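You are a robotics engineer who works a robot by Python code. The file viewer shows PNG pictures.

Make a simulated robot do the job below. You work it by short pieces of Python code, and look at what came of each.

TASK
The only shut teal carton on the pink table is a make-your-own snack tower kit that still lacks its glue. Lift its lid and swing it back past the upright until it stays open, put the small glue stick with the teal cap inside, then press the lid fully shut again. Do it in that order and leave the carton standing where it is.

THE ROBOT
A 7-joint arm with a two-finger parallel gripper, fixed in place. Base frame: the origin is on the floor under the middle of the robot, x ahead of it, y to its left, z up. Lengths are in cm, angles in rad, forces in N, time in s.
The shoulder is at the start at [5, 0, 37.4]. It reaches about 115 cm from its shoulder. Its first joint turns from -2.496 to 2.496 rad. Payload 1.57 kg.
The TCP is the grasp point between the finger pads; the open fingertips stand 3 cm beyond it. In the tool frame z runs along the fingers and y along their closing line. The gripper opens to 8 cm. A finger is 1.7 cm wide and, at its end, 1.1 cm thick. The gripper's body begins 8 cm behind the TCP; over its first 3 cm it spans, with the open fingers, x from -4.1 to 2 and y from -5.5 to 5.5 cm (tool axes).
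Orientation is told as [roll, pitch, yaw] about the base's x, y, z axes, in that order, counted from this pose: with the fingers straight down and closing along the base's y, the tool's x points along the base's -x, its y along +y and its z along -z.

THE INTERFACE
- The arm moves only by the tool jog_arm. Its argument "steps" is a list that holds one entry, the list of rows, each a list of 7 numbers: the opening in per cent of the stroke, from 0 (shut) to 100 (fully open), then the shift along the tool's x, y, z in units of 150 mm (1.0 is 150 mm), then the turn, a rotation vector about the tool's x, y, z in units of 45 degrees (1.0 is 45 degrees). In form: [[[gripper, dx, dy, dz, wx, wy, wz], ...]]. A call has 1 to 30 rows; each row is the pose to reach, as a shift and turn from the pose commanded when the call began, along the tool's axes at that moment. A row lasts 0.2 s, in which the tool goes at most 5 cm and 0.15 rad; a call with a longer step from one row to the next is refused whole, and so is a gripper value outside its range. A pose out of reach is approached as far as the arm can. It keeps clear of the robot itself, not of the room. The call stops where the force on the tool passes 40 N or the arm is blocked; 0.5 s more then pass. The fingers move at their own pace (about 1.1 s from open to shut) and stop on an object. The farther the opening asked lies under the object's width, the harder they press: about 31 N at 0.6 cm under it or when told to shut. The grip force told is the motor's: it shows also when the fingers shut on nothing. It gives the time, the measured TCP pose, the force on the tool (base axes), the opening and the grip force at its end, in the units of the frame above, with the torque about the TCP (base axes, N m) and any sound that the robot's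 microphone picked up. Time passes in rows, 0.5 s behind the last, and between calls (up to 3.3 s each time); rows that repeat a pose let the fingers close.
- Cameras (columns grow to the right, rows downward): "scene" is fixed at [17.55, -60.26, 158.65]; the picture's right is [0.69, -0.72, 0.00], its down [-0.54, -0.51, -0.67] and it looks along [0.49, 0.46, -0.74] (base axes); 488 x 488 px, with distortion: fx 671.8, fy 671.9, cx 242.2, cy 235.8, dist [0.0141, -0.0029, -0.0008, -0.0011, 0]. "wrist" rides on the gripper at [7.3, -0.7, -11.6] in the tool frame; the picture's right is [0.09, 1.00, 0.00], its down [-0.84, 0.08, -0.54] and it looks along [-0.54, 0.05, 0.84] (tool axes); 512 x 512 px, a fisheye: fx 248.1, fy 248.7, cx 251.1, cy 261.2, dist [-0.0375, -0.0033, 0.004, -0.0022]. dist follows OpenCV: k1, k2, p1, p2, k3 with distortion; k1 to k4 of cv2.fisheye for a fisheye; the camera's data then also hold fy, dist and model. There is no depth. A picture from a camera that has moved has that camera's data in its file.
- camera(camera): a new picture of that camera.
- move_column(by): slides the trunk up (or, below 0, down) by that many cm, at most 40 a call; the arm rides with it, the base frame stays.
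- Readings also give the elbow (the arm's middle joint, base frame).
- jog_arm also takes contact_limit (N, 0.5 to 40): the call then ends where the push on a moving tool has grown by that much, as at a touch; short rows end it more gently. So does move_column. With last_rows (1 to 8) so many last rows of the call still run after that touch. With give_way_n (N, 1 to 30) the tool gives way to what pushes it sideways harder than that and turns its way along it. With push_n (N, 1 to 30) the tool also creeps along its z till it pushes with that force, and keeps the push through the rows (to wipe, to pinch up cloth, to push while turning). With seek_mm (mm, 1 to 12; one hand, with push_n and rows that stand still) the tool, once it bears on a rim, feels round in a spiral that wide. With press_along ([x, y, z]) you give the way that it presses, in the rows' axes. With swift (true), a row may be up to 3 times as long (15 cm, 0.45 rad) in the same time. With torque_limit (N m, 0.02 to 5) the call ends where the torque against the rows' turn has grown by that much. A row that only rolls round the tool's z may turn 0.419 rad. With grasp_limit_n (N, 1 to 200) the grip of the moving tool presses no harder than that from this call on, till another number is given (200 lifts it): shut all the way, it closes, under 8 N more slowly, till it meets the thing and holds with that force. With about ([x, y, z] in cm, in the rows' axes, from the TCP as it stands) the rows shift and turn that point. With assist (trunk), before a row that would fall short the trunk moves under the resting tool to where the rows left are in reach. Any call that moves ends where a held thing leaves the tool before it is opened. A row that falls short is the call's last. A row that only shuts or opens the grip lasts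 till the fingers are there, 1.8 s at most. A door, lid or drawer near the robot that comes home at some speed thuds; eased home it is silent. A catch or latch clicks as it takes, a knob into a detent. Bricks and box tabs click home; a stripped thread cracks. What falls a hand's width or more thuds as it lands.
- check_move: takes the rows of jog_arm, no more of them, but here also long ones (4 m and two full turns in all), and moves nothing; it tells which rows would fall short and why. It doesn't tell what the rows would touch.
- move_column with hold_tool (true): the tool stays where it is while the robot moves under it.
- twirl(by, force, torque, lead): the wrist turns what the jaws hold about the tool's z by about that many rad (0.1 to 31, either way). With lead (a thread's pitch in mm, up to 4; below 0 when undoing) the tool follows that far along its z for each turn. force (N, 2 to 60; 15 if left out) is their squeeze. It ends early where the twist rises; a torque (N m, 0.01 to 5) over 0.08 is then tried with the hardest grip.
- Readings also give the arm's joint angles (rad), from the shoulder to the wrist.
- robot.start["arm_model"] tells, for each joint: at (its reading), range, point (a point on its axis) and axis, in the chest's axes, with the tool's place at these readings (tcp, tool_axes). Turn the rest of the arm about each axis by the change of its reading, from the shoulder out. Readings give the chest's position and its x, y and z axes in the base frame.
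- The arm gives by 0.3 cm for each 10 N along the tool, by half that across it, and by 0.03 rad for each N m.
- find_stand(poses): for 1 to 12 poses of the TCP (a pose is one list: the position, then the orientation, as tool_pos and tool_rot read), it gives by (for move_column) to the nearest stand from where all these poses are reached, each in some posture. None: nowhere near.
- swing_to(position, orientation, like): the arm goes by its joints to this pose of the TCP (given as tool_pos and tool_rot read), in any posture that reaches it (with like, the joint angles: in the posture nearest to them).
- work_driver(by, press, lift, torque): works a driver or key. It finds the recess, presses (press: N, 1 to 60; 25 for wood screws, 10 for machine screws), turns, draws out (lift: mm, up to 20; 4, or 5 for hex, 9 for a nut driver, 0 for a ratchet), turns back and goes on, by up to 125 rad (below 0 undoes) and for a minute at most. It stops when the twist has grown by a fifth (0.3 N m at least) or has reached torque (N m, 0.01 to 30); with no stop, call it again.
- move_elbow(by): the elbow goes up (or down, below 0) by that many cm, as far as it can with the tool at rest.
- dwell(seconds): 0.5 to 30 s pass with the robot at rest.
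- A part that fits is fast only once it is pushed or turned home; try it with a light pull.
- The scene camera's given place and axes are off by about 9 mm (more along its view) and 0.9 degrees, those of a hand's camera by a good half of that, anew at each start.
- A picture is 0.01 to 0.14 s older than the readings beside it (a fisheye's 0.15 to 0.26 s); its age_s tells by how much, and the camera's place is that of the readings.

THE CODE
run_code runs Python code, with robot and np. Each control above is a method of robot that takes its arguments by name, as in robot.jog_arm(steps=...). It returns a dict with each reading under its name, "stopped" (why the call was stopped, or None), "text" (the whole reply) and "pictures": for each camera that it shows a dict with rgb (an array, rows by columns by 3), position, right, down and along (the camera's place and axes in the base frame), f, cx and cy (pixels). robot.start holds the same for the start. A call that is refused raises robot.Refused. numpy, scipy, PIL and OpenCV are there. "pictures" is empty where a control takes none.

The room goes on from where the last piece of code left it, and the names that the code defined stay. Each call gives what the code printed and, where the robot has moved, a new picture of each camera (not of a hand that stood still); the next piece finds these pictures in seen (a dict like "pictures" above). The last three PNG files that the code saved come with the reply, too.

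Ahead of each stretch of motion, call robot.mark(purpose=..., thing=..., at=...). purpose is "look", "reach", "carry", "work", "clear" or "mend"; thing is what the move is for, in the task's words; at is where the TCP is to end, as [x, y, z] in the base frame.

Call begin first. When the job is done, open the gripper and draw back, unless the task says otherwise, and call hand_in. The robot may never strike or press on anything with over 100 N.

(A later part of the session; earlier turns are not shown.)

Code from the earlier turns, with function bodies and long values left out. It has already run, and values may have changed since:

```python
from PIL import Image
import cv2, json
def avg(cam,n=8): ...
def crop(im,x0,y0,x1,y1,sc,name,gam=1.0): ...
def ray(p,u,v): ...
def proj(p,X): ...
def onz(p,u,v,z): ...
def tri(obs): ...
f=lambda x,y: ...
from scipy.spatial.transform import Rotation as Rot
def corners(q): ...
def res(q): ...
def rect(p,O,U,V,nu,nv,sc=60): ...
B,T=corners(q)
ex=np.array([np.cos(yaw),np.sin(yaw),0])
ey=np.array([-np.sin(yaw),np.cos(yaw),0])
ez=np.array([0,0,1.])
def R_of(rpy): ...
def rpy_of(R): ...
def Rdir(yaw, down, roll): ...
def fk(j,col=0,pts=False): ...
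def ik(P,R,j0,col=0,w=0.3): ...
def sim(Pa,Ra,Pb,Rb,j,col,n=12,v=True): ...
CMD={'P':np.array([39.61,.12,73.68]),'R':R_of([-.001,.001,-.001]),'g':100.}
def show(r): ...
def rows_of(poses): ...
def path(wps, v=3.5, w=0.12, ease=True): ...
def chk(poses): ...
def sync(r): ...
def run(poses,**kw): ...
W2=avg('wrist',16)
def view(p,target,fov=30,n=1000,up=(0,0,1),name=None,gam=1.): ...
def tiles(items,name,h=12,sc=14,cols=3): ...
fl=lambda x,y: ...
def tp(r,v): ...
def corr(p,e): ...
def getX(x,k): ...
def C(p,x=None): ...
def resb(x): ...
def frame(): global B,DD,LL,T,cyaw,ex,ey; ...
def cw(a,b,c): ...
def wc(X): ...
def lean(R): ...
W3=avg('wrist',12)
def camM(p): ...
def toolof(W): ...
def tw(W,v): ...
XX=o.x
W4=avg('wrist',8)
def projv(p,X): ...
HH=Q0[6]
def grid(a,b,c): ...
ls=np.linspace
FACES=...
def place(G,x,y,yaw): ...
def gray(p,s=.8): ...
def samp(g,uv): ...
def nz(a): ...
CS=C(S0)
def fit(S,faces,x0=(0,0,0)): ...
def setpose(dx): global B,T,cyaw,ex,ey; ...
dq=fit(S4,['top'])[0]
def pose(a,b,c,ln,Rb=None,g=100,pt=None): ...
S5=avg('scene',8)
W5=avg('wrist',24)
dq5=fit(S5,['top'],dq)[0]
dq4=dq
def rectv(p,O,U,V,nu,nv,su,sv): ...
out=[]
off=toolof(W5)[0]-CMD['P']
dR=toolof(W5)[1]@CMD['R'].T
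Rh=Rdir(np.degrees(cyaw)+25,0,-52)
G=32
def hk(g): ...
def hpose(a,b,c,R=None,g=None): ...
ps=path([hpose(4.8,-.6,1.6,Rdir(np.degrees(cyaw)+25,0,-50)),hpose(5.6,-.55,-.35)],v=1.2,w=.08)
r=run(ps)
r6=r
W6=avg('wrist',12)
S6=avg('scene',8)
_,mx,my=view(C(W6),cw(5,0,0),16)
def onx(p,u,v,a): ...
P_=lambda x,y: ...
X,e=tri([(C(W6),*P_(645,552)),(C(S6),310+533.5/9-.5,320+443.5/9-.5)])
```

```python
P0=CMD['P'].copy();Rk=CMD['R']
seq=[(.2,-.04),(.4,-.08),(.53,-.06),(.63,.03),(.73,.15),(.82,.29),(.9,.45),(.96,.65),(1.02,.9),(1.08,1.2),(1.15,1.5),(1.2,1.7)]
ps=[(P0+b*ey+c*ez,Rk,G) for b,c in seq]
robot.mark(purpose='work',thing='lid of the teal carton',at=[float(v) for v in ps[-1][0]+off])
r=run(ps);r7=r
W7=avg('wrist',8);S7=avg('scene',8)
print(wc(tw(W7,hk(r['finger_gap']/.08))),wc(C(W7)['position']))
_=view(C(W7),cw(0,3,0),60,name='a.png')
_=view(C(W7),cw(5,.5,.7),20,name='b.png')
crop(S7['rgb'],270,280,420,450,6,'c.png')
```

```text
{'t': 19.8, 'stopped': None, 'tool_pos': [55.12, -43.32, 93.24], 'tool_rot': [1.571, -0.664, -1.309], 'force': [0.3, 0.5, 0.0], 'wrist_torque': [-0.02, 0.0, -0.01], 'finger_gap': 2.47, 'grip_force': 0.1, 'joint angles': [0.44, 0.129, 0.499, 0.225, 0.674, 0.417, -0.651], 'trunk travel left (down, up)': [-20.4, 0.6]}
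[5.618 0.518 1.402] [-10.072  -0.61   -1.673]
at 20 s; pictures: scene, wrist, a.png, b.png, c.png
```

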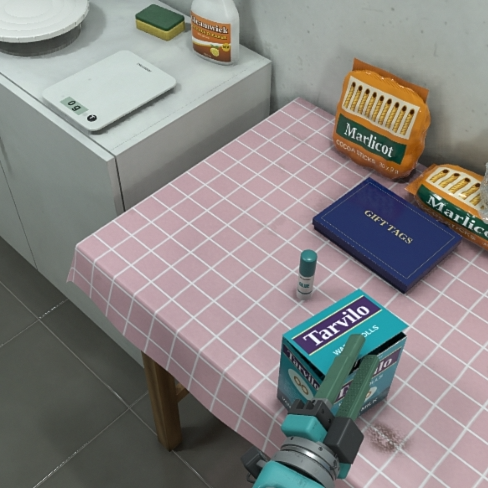

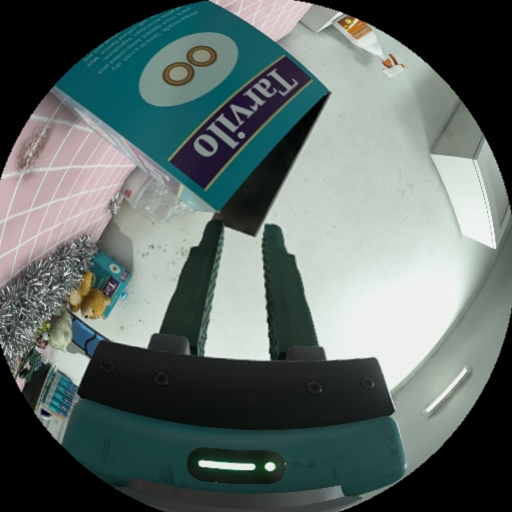

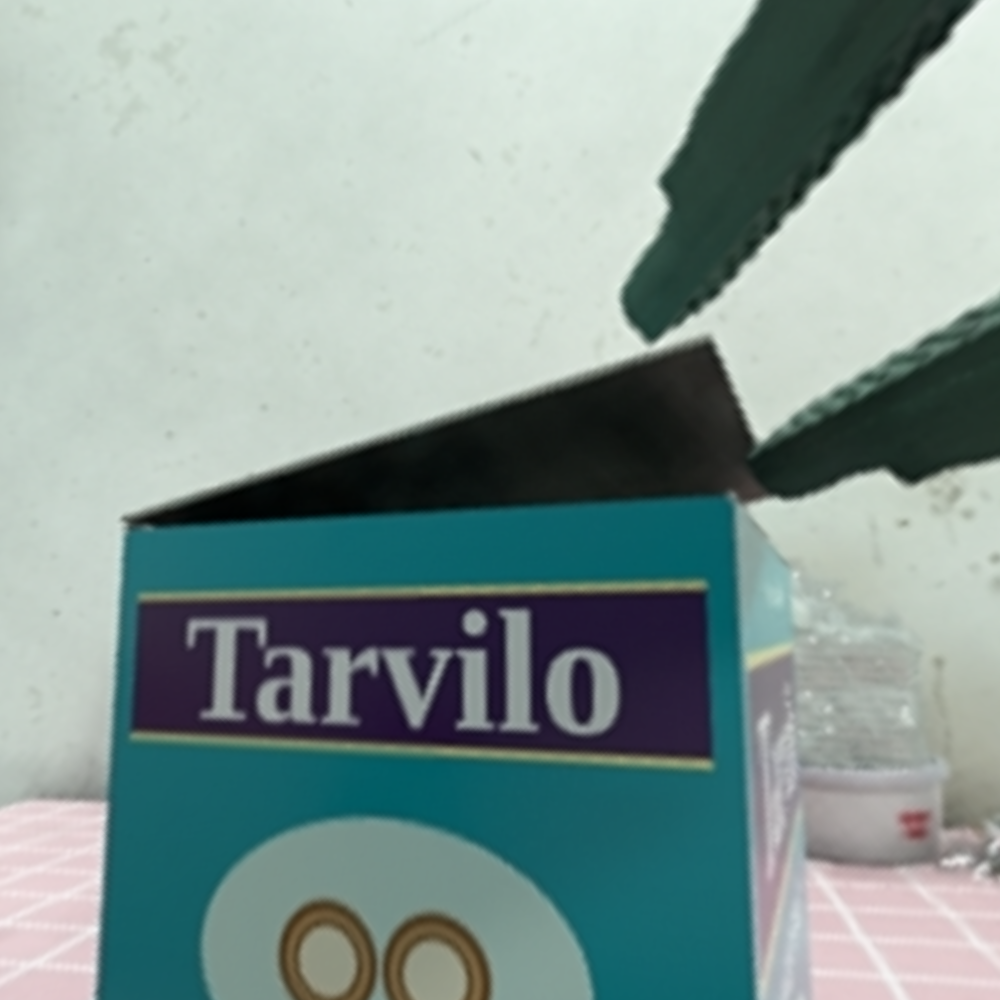

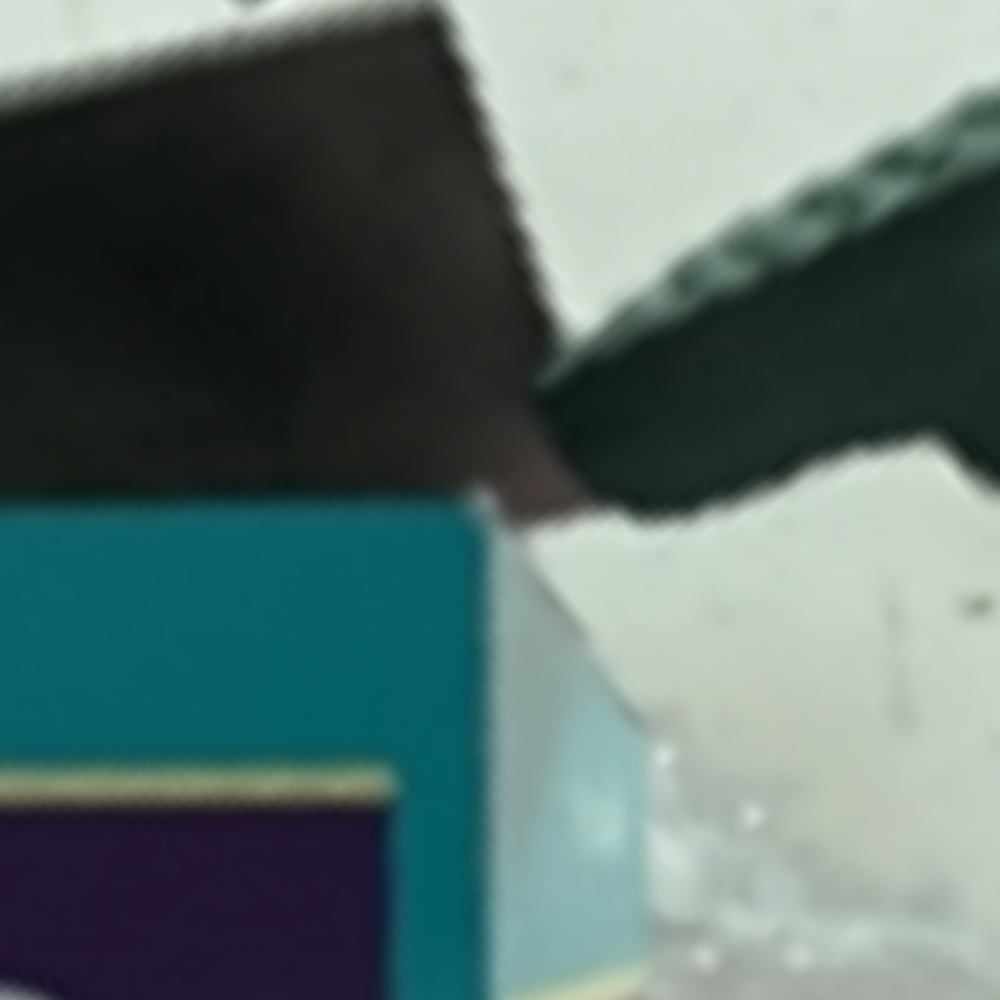

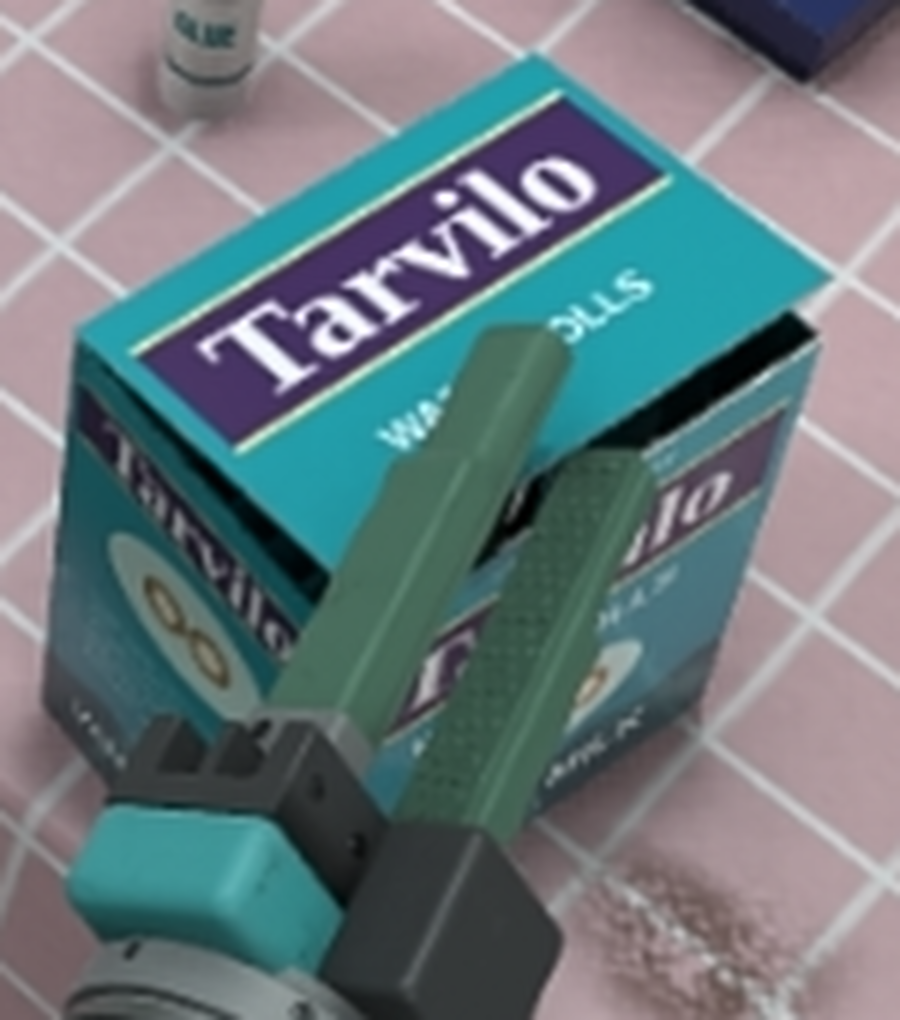

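```python
FACES['side2']=grid([-LL/2],ls(0.3,DD/2-.2,30),ls(6,HH-.6,50))
FACES['front2']=grid(ls(3.5,LL/2+.0,25),[-DD/2],ls(.5,HH-.6,60))
dq7,e=fit(S7,['side2','front2'],dq5+[0.03,.3,0]);print(dq7,e)
_,mx,my=view(C(W7),cw(0,3,0),60);P_=lambda x,y:(mx[y,x],my[y,x])
pp=[P_(122,519),P_(712,339),P_(732,492)]
_,mx,my=view(C(W7),cw(5,.5,.7),20);hkuv=P_(533,392);far=P_(652,728)
setpose(dq7)
print([onx(C(W7),*u,0) for u in pp],onx(C(W7),*hkuv,5.6),onx(C(W7),*far,LL))
print(wc(tw(W7,hk(2.47/.08))),wc(np.array(r7['tool_pos'])+R_of(r7['tool_rot'])@hk(2.47/.08)),wc(CMD['P']+CMD['R']@hk(2.47/.08)))
```

```text
[-0.097  0.639 -0.07 ] 0.29453170912615745
[array([0.   , 8.614, 0.032]), array([ 0.   , -0.016,  1.735]), array([ 0.   , -0.17 , -0.079])] [5.6   0.106 1.382] [12.477 -0.28   0.02 ]
[5.753 0.277 1.402] [5.501 0.246 1.263] [5.536 0.557 1.34 ]
at 20 s; pictures: none, as the robot has not moved
```

```python
GA=2.47/.08
h0=CMD['P']+CMD['R']@hk(GA);HG=h0+8.38*ey-1.29*ez
def arc(ph,rad,s,psi,down,roll,g=G):
    R=Rdir(np.degrees(cyaw)+psi,down,roll);a=np.radians(ph)
    return (HG+s*ex-rad*np.cos(a)*ey+rad*np.sin(a)*ez-R@hk(g-1.1),R,g)
def clearance(P,R,g,ph):
    # least distance of the upper finger's pad from the lid plate
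    pts=grid([-.85,0,.85],[(g-1.1)*.04],ls(-8,3,45))@R.T+P;a=np.radians(ph)
    u=-np.cos(a)*ey+np.sin(a)*ez;n=np.cross(u,ex)
    d=pts-HG;A=d@ex+5.6;U=d@u;N=d@n
    return np.sqrt(np.maximum(-A,0)**2+np.maximum(U-8.75,0)**2+N**2).min()
print(Rot.from_matrix(Rdir(np.degrees(cyaw)+26,0,-52)@CMD['R'].T).as_rotvec())
tab=[(10.5,8.47,26,-52),(14,8.45,26,-52),(19,8.41,26,-52),(25,8.36,26,-52),(31,8.3,26,-52),(37,8.2,25,-52),(42,8.05,24,-52),(46,7.8,22,-52),(50,7.55,20,-52),(55,7.35,18,-51),(60,7.25,16.5,-50),(64,7.2,15.5,-49),(66,7.2,15,-48.5)]
ps=[arc(a,b,0,c,0,d) for a,b,c,d in tab]
print([round(clearance(*p,t[0]),2) for p,t in zip(ps,tab)])
chk(ps)
robot.mark(purpose='work',thing='lid of the teal carton',at=[float(v) for v in ps[-1][0]])
r=run(ps);r8=r
W8=avg('wrist',8);S8=avg('scene',8)
_=view(C(W8),cw(0,4,2),80,name='a.png')
crop(S8['rgb'],250,230,420,450,5,'c.png',.8)
print(fit(S8,['side2','front2'],dq7))
```

```text
[ 0.001  0.002 -0.001]
[np.float64(1.9), np.float64(1.88), np.float64(1.84), np.float64(1.78), np.float64(1.72), np.float64(1.62), np.float64(1.48), np.float64(1.27), np.float64(1.08), np.float64(0.98), np.float64(0.94), np.float64(0.92), np.float64(0.91)]
13 every row is in reach
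{'t': 22.8, 'stopped': None, 'tool_pos': [56.13, -37.14, 98.63], 'tool_rot': [1.571, -0.723, -1.498], 'force': [-0.2, 0.0, -0.5], 'wrist_torque': [0.01, 0.02, 0.0], 'finger_gap': 2.47, 'grip_force': 0.0, 'joint angles': [0.487, 0.037, 0.44, 0.342, 0.672, 0.237, -0.688], 'trunk travel left (down, up)': [-20.4, 0.6]}
(array([ 0.193,  0.875, -0.13 ]), np.float64(1.0548600206691732))
at 23 s; pictures: scene, wrist, a.png, c.png
```

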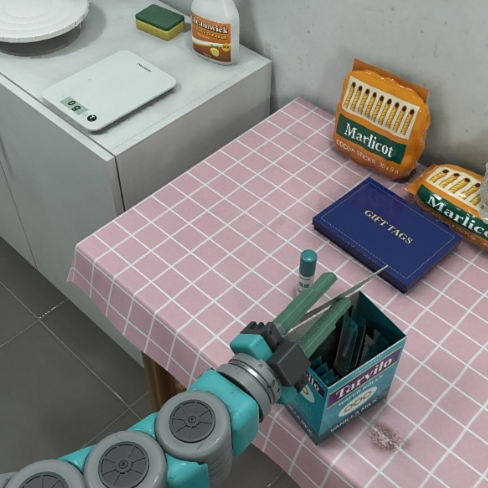

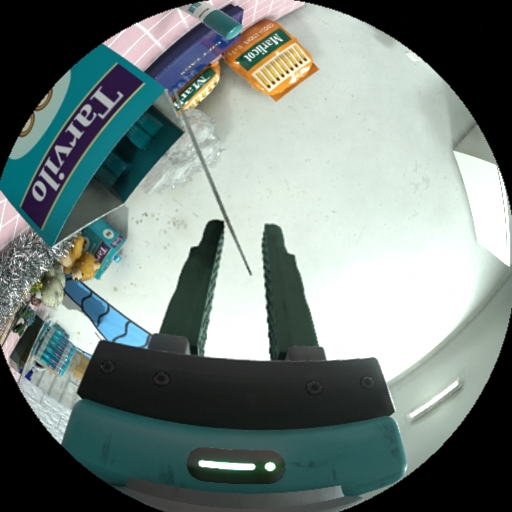

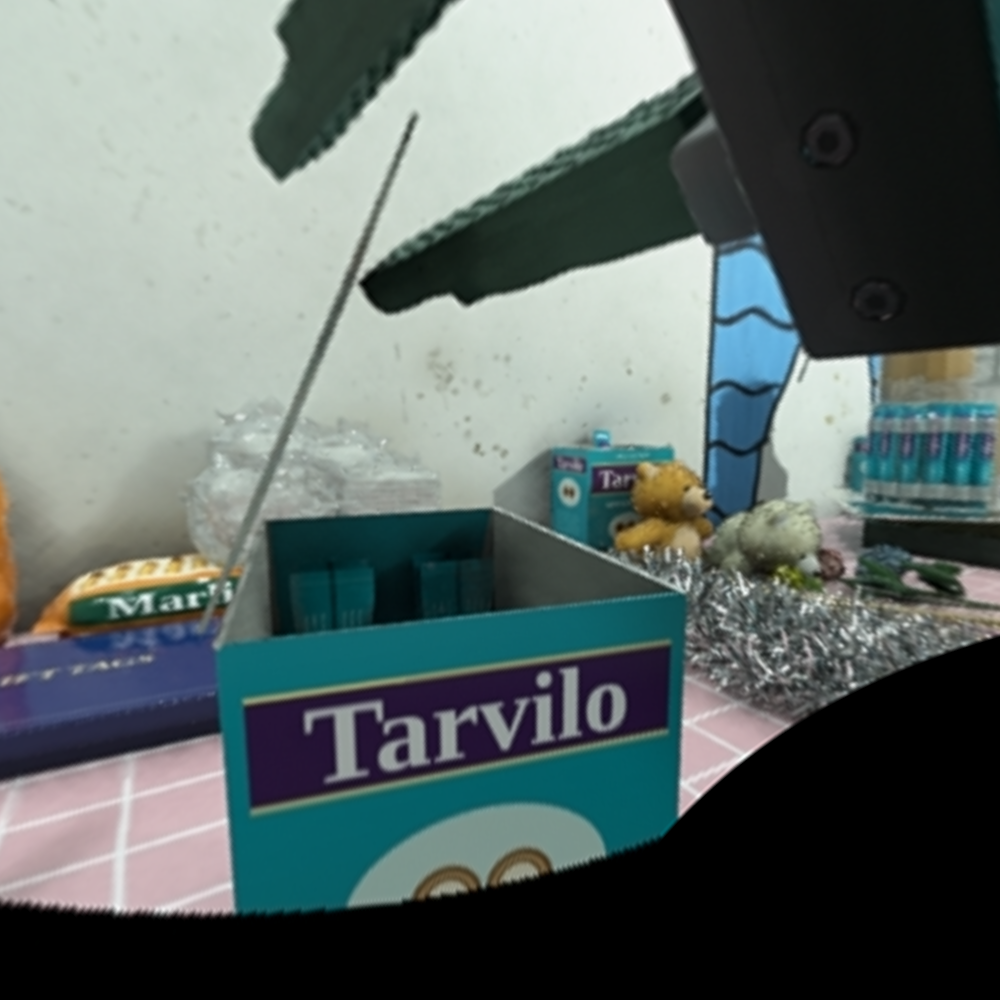

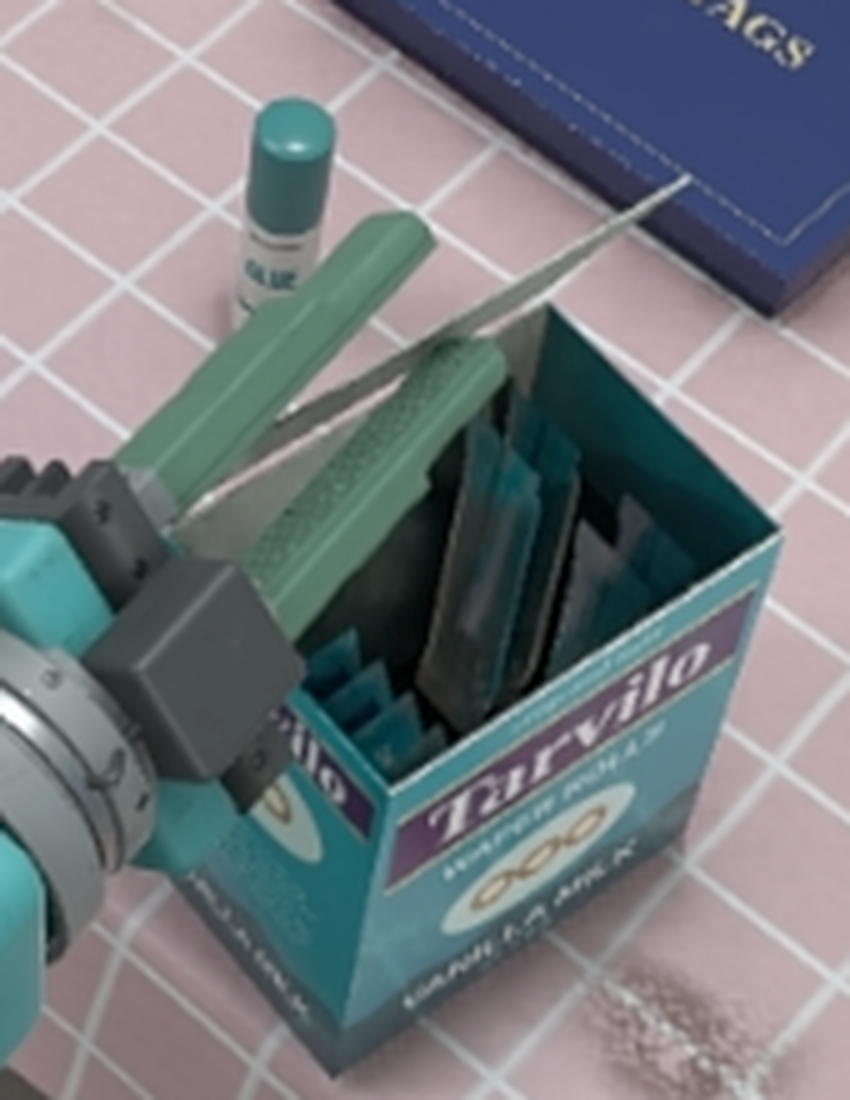

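```python
FACES['front3']=grid(ls(-LL/2+.3,LL/2-.2,80),[-DD/2],ls(.5,HH-.6,60))
dq8,e=fit(S8,['front3'],dq7);print(dq8,e)
tab=[(68,7.2,14.5,-48,G),(73,7.2,13,-47,G),(79,7.2,11,-45,G),(85,7.2,9,-43,G),(91,7.2,7.5,-40,G),(97,7.2,6,-37,G),(103,7.2,5,-34,G),(108,7.2,4.5,-31,G),(112,7.2,4,-29,G),(114,7.2,4,-28,G)]
ps=[arc(a,b,0,c,0,d,g) for a,b,c,d,g in tab]
print([round(clearance(*p,t[0]),2) for p,t in zip(ps,tab)])
robot.mark(purpose='work',thing='lid of the teal carton',at=[float(v) for v in ps[-1][0]])
if abs(dq8[1]-dq7[1])<.3:
    r=run(ps);r9=r
    W9=avg('wrist',8);S9=avg('scene',16)
    _=view(C(W9),cw(0,6,2),80,name='a.png')
    crop(S9['rgb'],240,220,420,450,5,'c.png',.7)
    print(fit(S9,['front3'],dq7))
```

```text
[-0.077  0.637 -0.07 ] 0.20988082042302553
[np.float64(0.91), np.float64(0.93), np.float64(0.91), np.float64(0.91), np.float64(0.91), np.float64(0.93), np.float64(0.94), np.float64(0.93), np.float64(0.93), np.float64(0.91)]
{'t': 25.7, 'stopped': None, 'tool_pos': [57.65, -30.39, 98.43], 'tool_rot': [1.58, -1.08, -1.703], 'force': [0.7, 0.7, 0.8], 'wrist_torque': [0.01, 0.0, -0.01], 'finger_gap': 2.47, 'grip_force': 0.1, 'joint angles': [0.361, -0.042, 0.48, 0.44, 0.508, 0.028, -0.967], 'trunk travel left (down, up)': [-20.4, 0.6]}
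(array([-0.076,  0.638, -0.071]), np.float64(0.20289373208949119))
at 26 s; pictures: scene, wrist, a.png, c.png
```

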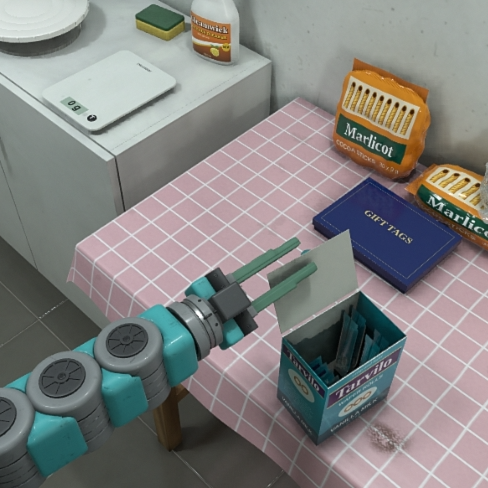

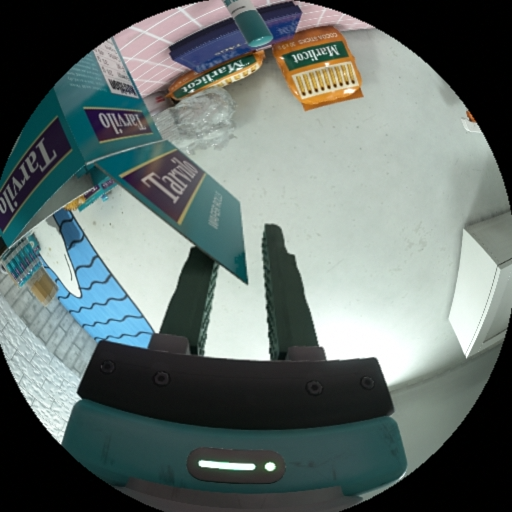

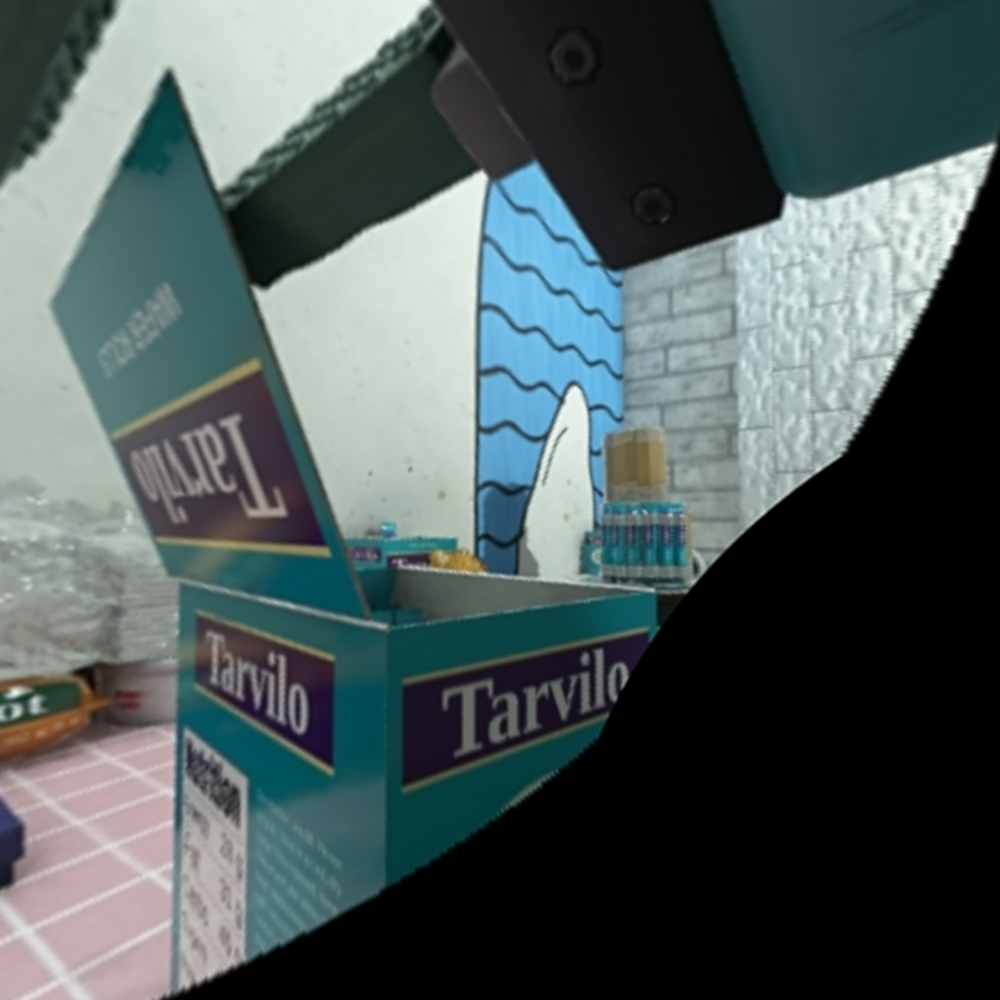

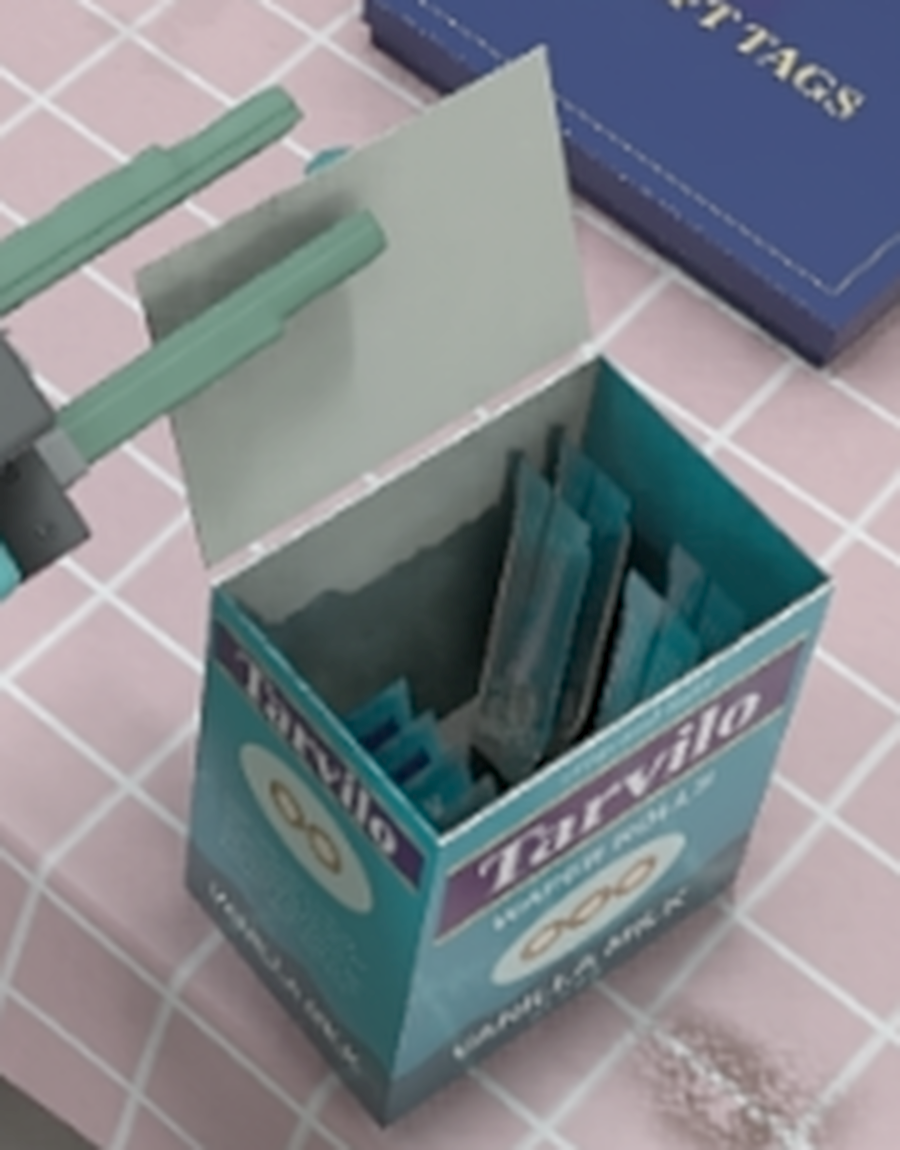

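```python
dq9=fit(S9,['front3'],dq7)[0];setpose(dq9)
S9=avg('scene',40)
crop(S9['rgb'],295,300,395,400,11,'a.png',.55)
c9=lambda x,y:(240+(x+.5)/5-.5,220+(y+.5)/5-.5)
print('lid',onx(CS,*c9(135,272),0),onx(CS,*c9(545,45),LL),onx(CS,*c9(207,570),0))
def onzc(p,u,v,z):
    o,d=ray(p,u,v);o=wc(o);d=np.array([d@ex,d@ey,d[2]]);return o+d*(z-o[2])/d[2]
for nm,uv in dict(n1=(403,680),n2=(432,712),n3=(487,778),f1=(525,455),f1b=(590,525),f2=(635,568),fb=(480,750),floor=(460,708)).items():
    print(nm,[onzc(CS,*c9(*uv),z).round(1) for z in (-1.5,-4,-8,-12,-15)])
_,mx,my=view(C(W8),cw(0,4,2),80);P_=lambda x,y:(mx[y,x],my[y,x])
for a,b in (((290,573),(525,455)),((375,567),(590,525)),((420,562),(635,568))):
    X,e=tri([(C(W8),*P_(*a)),(CS,*c9(*b))]);print(wc(X),e)
_=view(C(W8),cw(6,4,-1),35,name='b.png',gam=.6)
print('glue',wc(getX(XX,'GT')))
```

```text
lid [ 0.    12.448  8.077] [12.477 12.399  8.292] [ 0.     8.992 -0.049]
n1 [array([ 2.7,  4.5, -1.5]), array([ 3.8,  5.5, -4. ]), array([ 5.7,  7.3, -8. ]), array([  7.6,   9. , -12. ]), array([  9. ,  10.3, -15. ])]
n2 [array([ 2.7,  3.4, -1.5]), array([ 3.9,  4.4, -4. ]), array([ 5.7,  6.1, -8. ]), array([  7.6,   7.7, -12. ]), array([  9.,   9., -15.])]
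n3 [array([ 2.6,  1.2, -1.5]), array([ 3.8,  2.2, -4. ]), array([ 5.7,  3.7, -8. ]), array([  7.5,   5.3, -12. ]), array([  8.9,   6.4, -15. ])]
f1 [array([ 9.5,  7.9, -1.5]), array([10.9,  9.1, -4. ]), array([13.2, 11. , -8. ]), array([ 15.5,  13. , -12. ]), array([ 17.2,  14.4, -15. ])]
f1b [array([ 9.5,  5.3, -1.5]), array([10.9,  6.4, -4. ]), array([13.1,  8.2, -8. ]), array([ 15.4,  10. , -12. ]), array([ 17.1,  11.3, -15. ])]
f2 [array([ 9.5,  3.7, -1.5]), array([11. ,  4.8, -4. ]), array([13.2,  6.4, -8. ]), array([ 15.5,   8.1, -12. ]), array([ 17.2,   9.4, -15. ])]
fb [array([ 3. ,  1.9, -1.5]), array([ 4.2,  2.9, -4. ]), array([ 6. ,  4.5, -8. ]), array([  7.9,   6. , -12. ]), array([  9.4,   7.2, -15. ])]
floor [array([ 3.3,  3.1, -1.5]), array([ 4.5,  4.1, -4. ]), array([ 6.4,  5.7, -8. ]), array([  8.3,   7.4, -12. ]), array([  9.8,   8.6, -15. ])]
[ 9.437  7.833 -1.343] [np.float64(0.005910766633503542), np.float64(0.0059107666335391044)]
[ 9.364  5.217 -1.328] [np.float64(0.025128347268210463), np.float64(0.02512834726821729)]
[ 9.468  3.658 -1.33 ] [np.float64(0.03164853066140567), np.float64(0.0316485306614076)]
glue [14.038 20.578 -5.627]
at 26 s; pictures: a.png, b.png
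```

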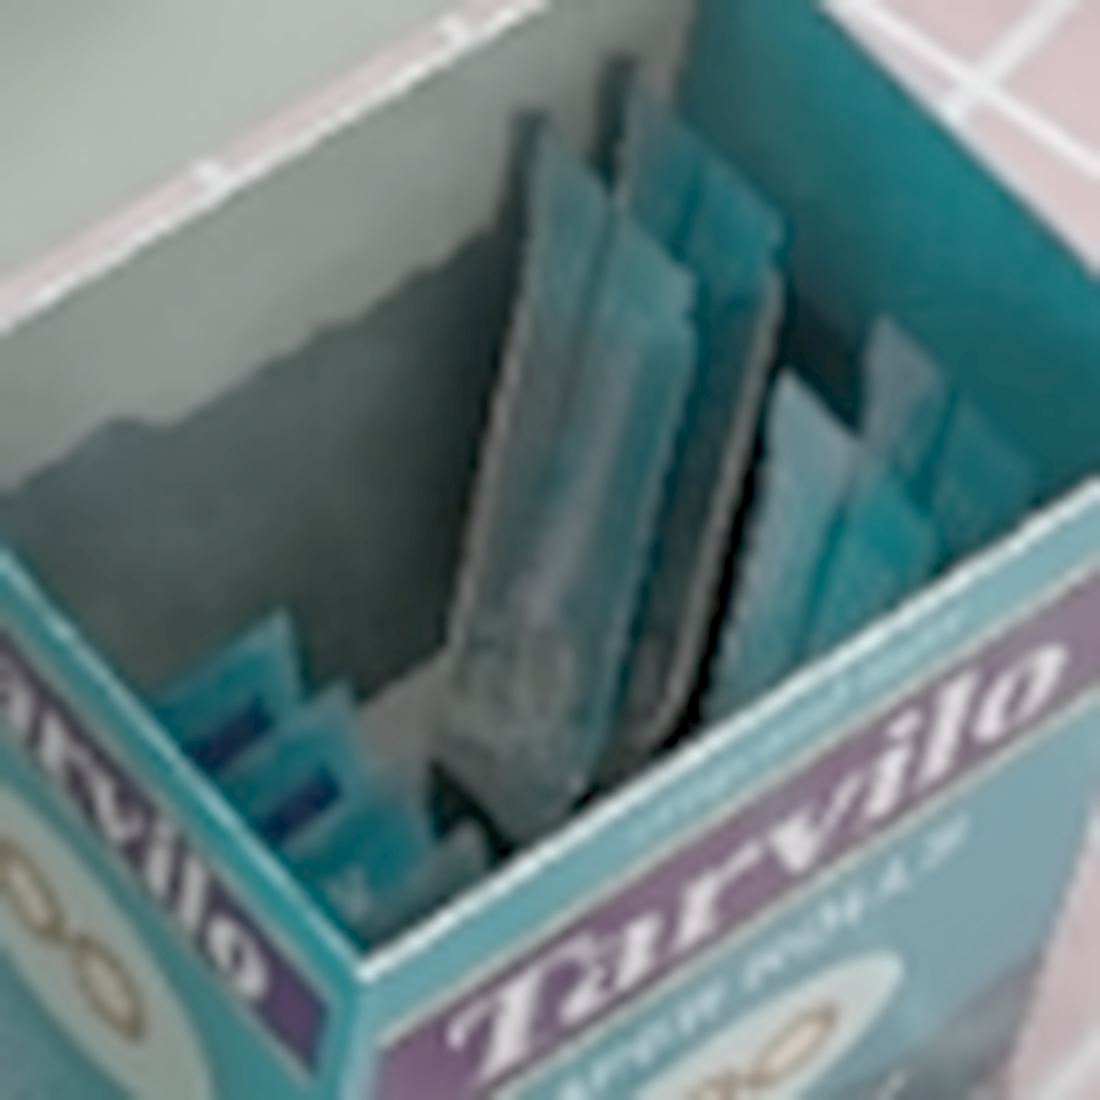

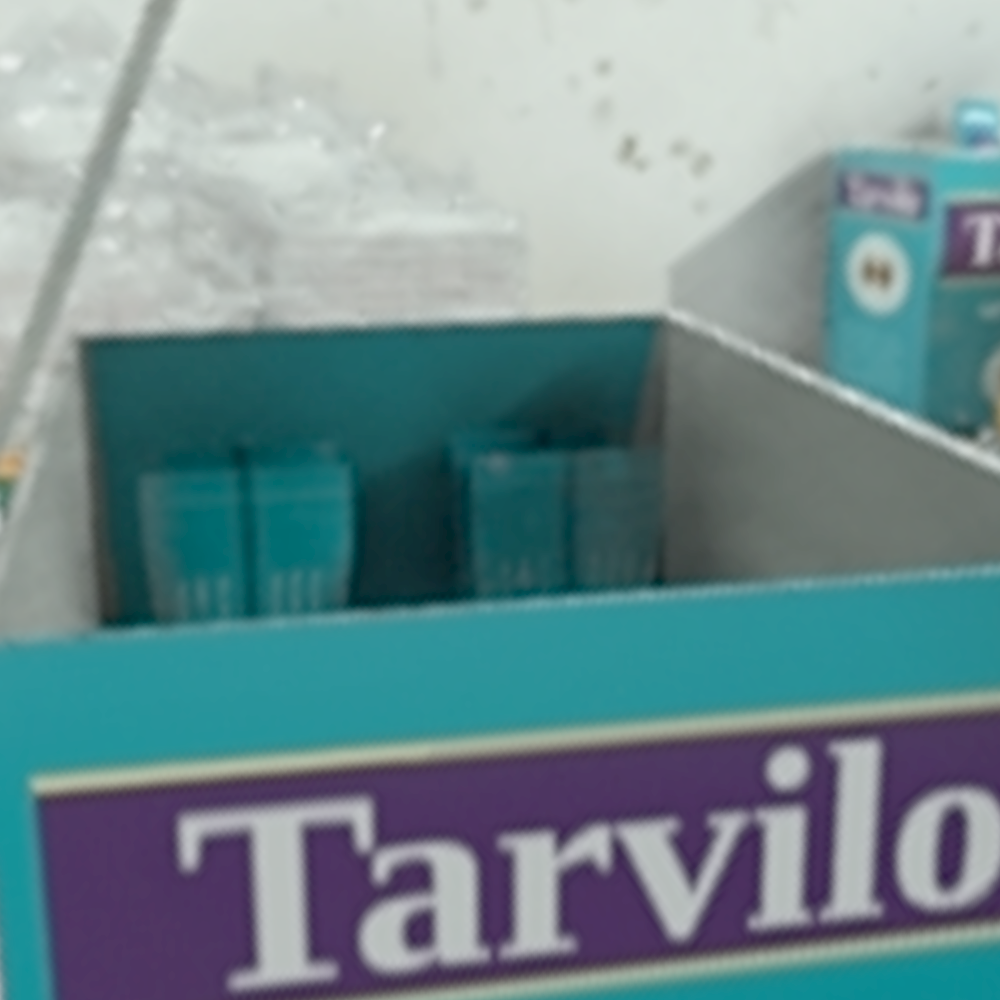

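```python
def handpts(g):
    h=g*.04
    L=[grid([-.85,0,.85],[s*h,s*(h+1.1)],ls(0,3,7)) for s in(-1,1)]+[grid([-.85,0,.85],[s*h,s*(h+1.5)],ls(-8,0,25)) for s in(-1,1)]
    L.append(grid(ls(-4.1,2,7),ls(-5.6,5.6,15),ls(-13,-8,6)))
    L.append(grid(ls(5.3,9.3,4),ls(-2.9,1.5,4),ls(-14.5,-11,4)))
    L.append(grid(ls(-4.5,4.5,4),ls(-4.5,4.5,4),ls(-24,-13,6)))
    return np.vstack(L)
def tocar(X): d=X-T[3];return np.stack([d@ex,d@ey,d[...,2]],-1)
def dbox(Y,lo,hi): return np.linalg.norm(np.maximum(np.maximum(np.array(lo)-Y,Y-np.array(hi)),0),axis=-1).min()
def dlid(Y,ph):
    a=np.radians(ph);d=Y-[0,8.95,-.05];U=-d[:,1]*np.cos(a)+d[:,2]*np.sin(a);N=d[:,1]*np.sin(a)+d[:,2]*np.cos(a)
    return dbox(np.c_[d[:,0],U,N],[0,0,-.05],[LL,8.85,.05])
def dwalls(Y): return min(dbox(Y,[0,0,-HH],[.1,DD,0]),dbox(Y,[LL-.1,0,-HH],[LL,DD,0]),dbox(Y,[0,0,-HH],[LL,.1,0]),dbox(Y,[0,DD-.1,-HH],[LL,DD,0]))
off=(toolof(W9)[0]+np.array(r9['tool_pos']))/2-CMD['P'];print(off)
GT=getX(XX,'GT');Rg=Rdir(-20,48,0);gp=np.array([0,0,1.6])
Pg=GT-1.6*ez-Rg@gp
tab=[(115.5,7.2,4,-27),(119,7.25,4,-25),(122,7.4,4,-23),(123.5,7.8,4,-22),(122.5,8.8,4,-20),(122,10.1,3.5,-18)]
ps=[arc(a,b,0,c,0,d,G) for a,b,c,d in tab]
sv=dict(CMD);CMD['P'],CMD['R'],CMD['g']=ps[-1]
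print(wc(CMD['P']+off))
ps+=path([(cw(4,16.5,11),Rdir(-10,7,-12),36),(cw(6.5,19.8,8.5),Rdir(-16,24,-4),48),(Pg-5*Rg[:,2]-off,Rg,58)],v=2.4,w=.125,ease=False);CMD.update(sv)
for P,R,g in ps:
    Y=tocar(handpts(g)@R.T+P+off);print(wc(P+off),round(dlid(Y,123),2),round(dwalls(Y),2),round(dbox(Y,wc(GT)-[1.2,1.2,9.6],wc(GT)+[1.2,1.2,0]),2))
chk(ps+[(Pg-off,Rg,58)])
```

```text
[ 0.193 -0.184 -0.026]
[ 2.688 14.871  9.78 ]
[ 2.696 12.395  7.841] 0.27 5.99 15.94
[ 2.693 12.855  7.658] 0.39 5.99 15.63
[ 2.689 13.306  7.565] 0.28 6.1 15.4
[ 2.688 13.712  7.78 ] 0.08 6.28 15.42
[ 2.685 14.178  8.667] 0.23 6.97 15.99
[ 2.688 14.871  9.78 ] 1.07 7.99 16.73
[ 3.843 15.953 10.87 ] 1.79 9.57 16.86
[ 4.866 17.175 10.774] 1.81 10.56 16.04
[ 5.801 18.571  9.862] 2.04 10.55 14.54
[ 6.635 19.59   8.62 ] 2.51 10.11 12.91
[ 7.386 20.092  7.207] 2.57 9.51 11.18
[ 8.088 20.521  5.373] 2.16 8.98 9.09
[ 8.72  20.868  3.151] 2.33 8.75 6.71
[ 9.256 21.117  0.574] 2.32 8.69 4.16
[ 9.674 21.25  -2.323] 2.37 8.37 1.99
16 every row is in reach
at 26 s; pictures: scene, wrist
```

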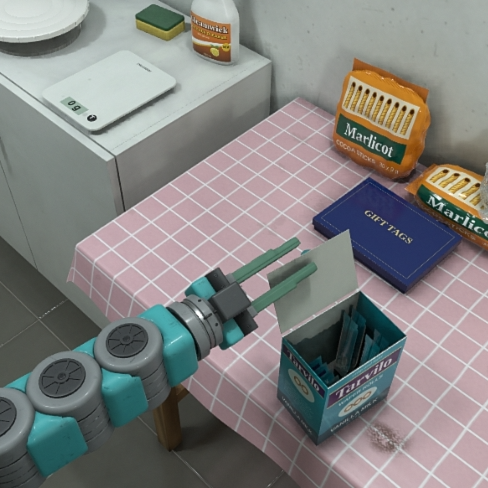

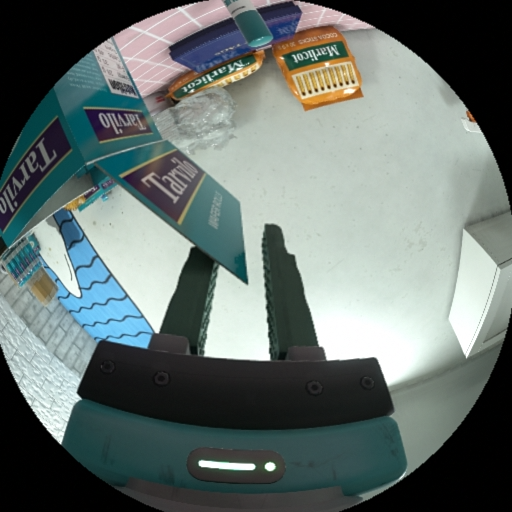

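```python
robot.mark(purpose='work',thing='lid of the teal carton',at=[float(v) for v in ps[5][0]+off])
rest=ps[6:]
r=run(ps[:6])
S10=avg('scene',6)
crop(S10['rgb'],240,220,420,450,5,'c.png',.8)
print(fit(S10,['front3'],dq9))
```

```text
{'t': 27.3, 'stopped': None, 'tool_pos': [58.1, -27.71, 100.33], 'tool_rot': [1.573, -1.257, -1.711], 'force': [0.1, 0.8, 0.0], 'wrist_torque': [0.0, -0.03, -0.02], 'finger_gap': 2.47, 'grip_force': 0.1, 'joint angles': [0.326, -0.051, 0.428, 0.445, 0.468, 0.01, -0.993], 'trunk travel left (down, up)': [-20.4, 0.6]}
(array([-0.076,  0.638, -0.071]), np.float64(0.20359592855045988))
at 27 s; pictures: scene, wrist, c.png
```

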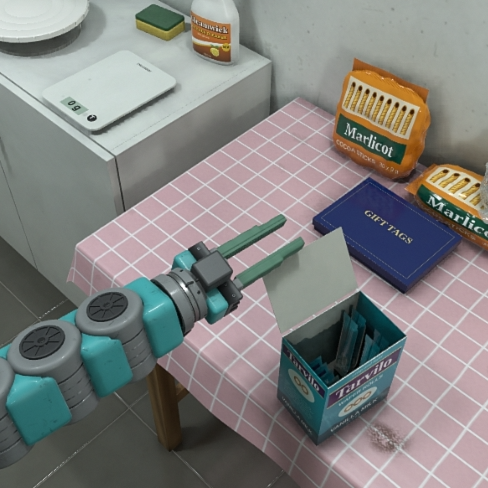

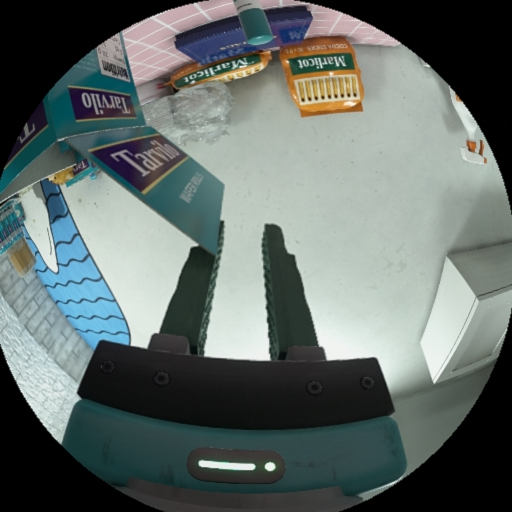

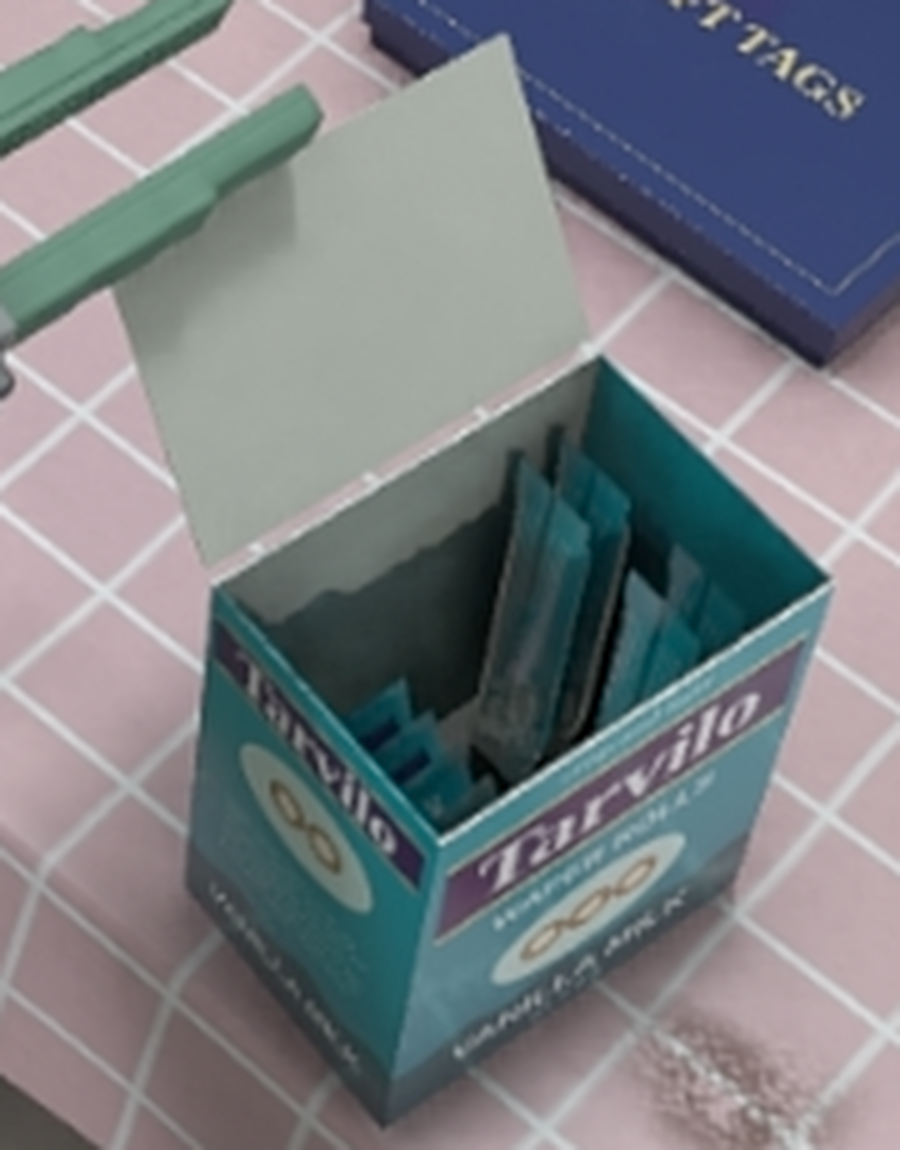

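```python
e=onx(CS,*c9(507,30),LL);print(e,np.degrees(np.arctan2(e[2],8.95-e[1])))
robot.mark(purpose='reach',thing='glue stick with the teal cap',at=[float(v) for v in Pg])
ps=path([(cw(4,16.5,11),Rdir(-10,7,-12),36),(cw(6.5,19.8,8.5),Rdir(-16,24,-4),48),(Pg-5*Rg[:,2]-off,Rg,58)],v=2.4,w=.12)
r=run(ps);r11=r
W11=avg('wrist',8);S11=avg('scene',6)
_=view(C(W11),GT-[0,0,3],50,name='a.png')
tiles([(W11,*proj(C(W11),GT)),(W11,*proj(C(W11),getX(XX,'GB')))],'b.png',h=30,sc=9,cols=2)
```

```text
[12.477 13.733  7.65 ] 122.01629418463995
{'t': 30.5, 'stopped': None, 'tool_pos': [66.14, -22.72, 88.21], 'tool_rot': [0.005, -0.735, -0.351], 'force': [0.2, -0.3, 0.2], 'wrist_torque': [0.01, 0.0, -0.01], 'finger_gap': 4.48, 'grip_force': 0.0, 'joint angles': [0.768, 0.084, -0.223, 0.253, 0.586, 0.368, -0.195], 'trunk travel left (down, up)': [-20.4, 0.6]}
at 31 s; pictures: scene, wrist, a.png, b.png
```

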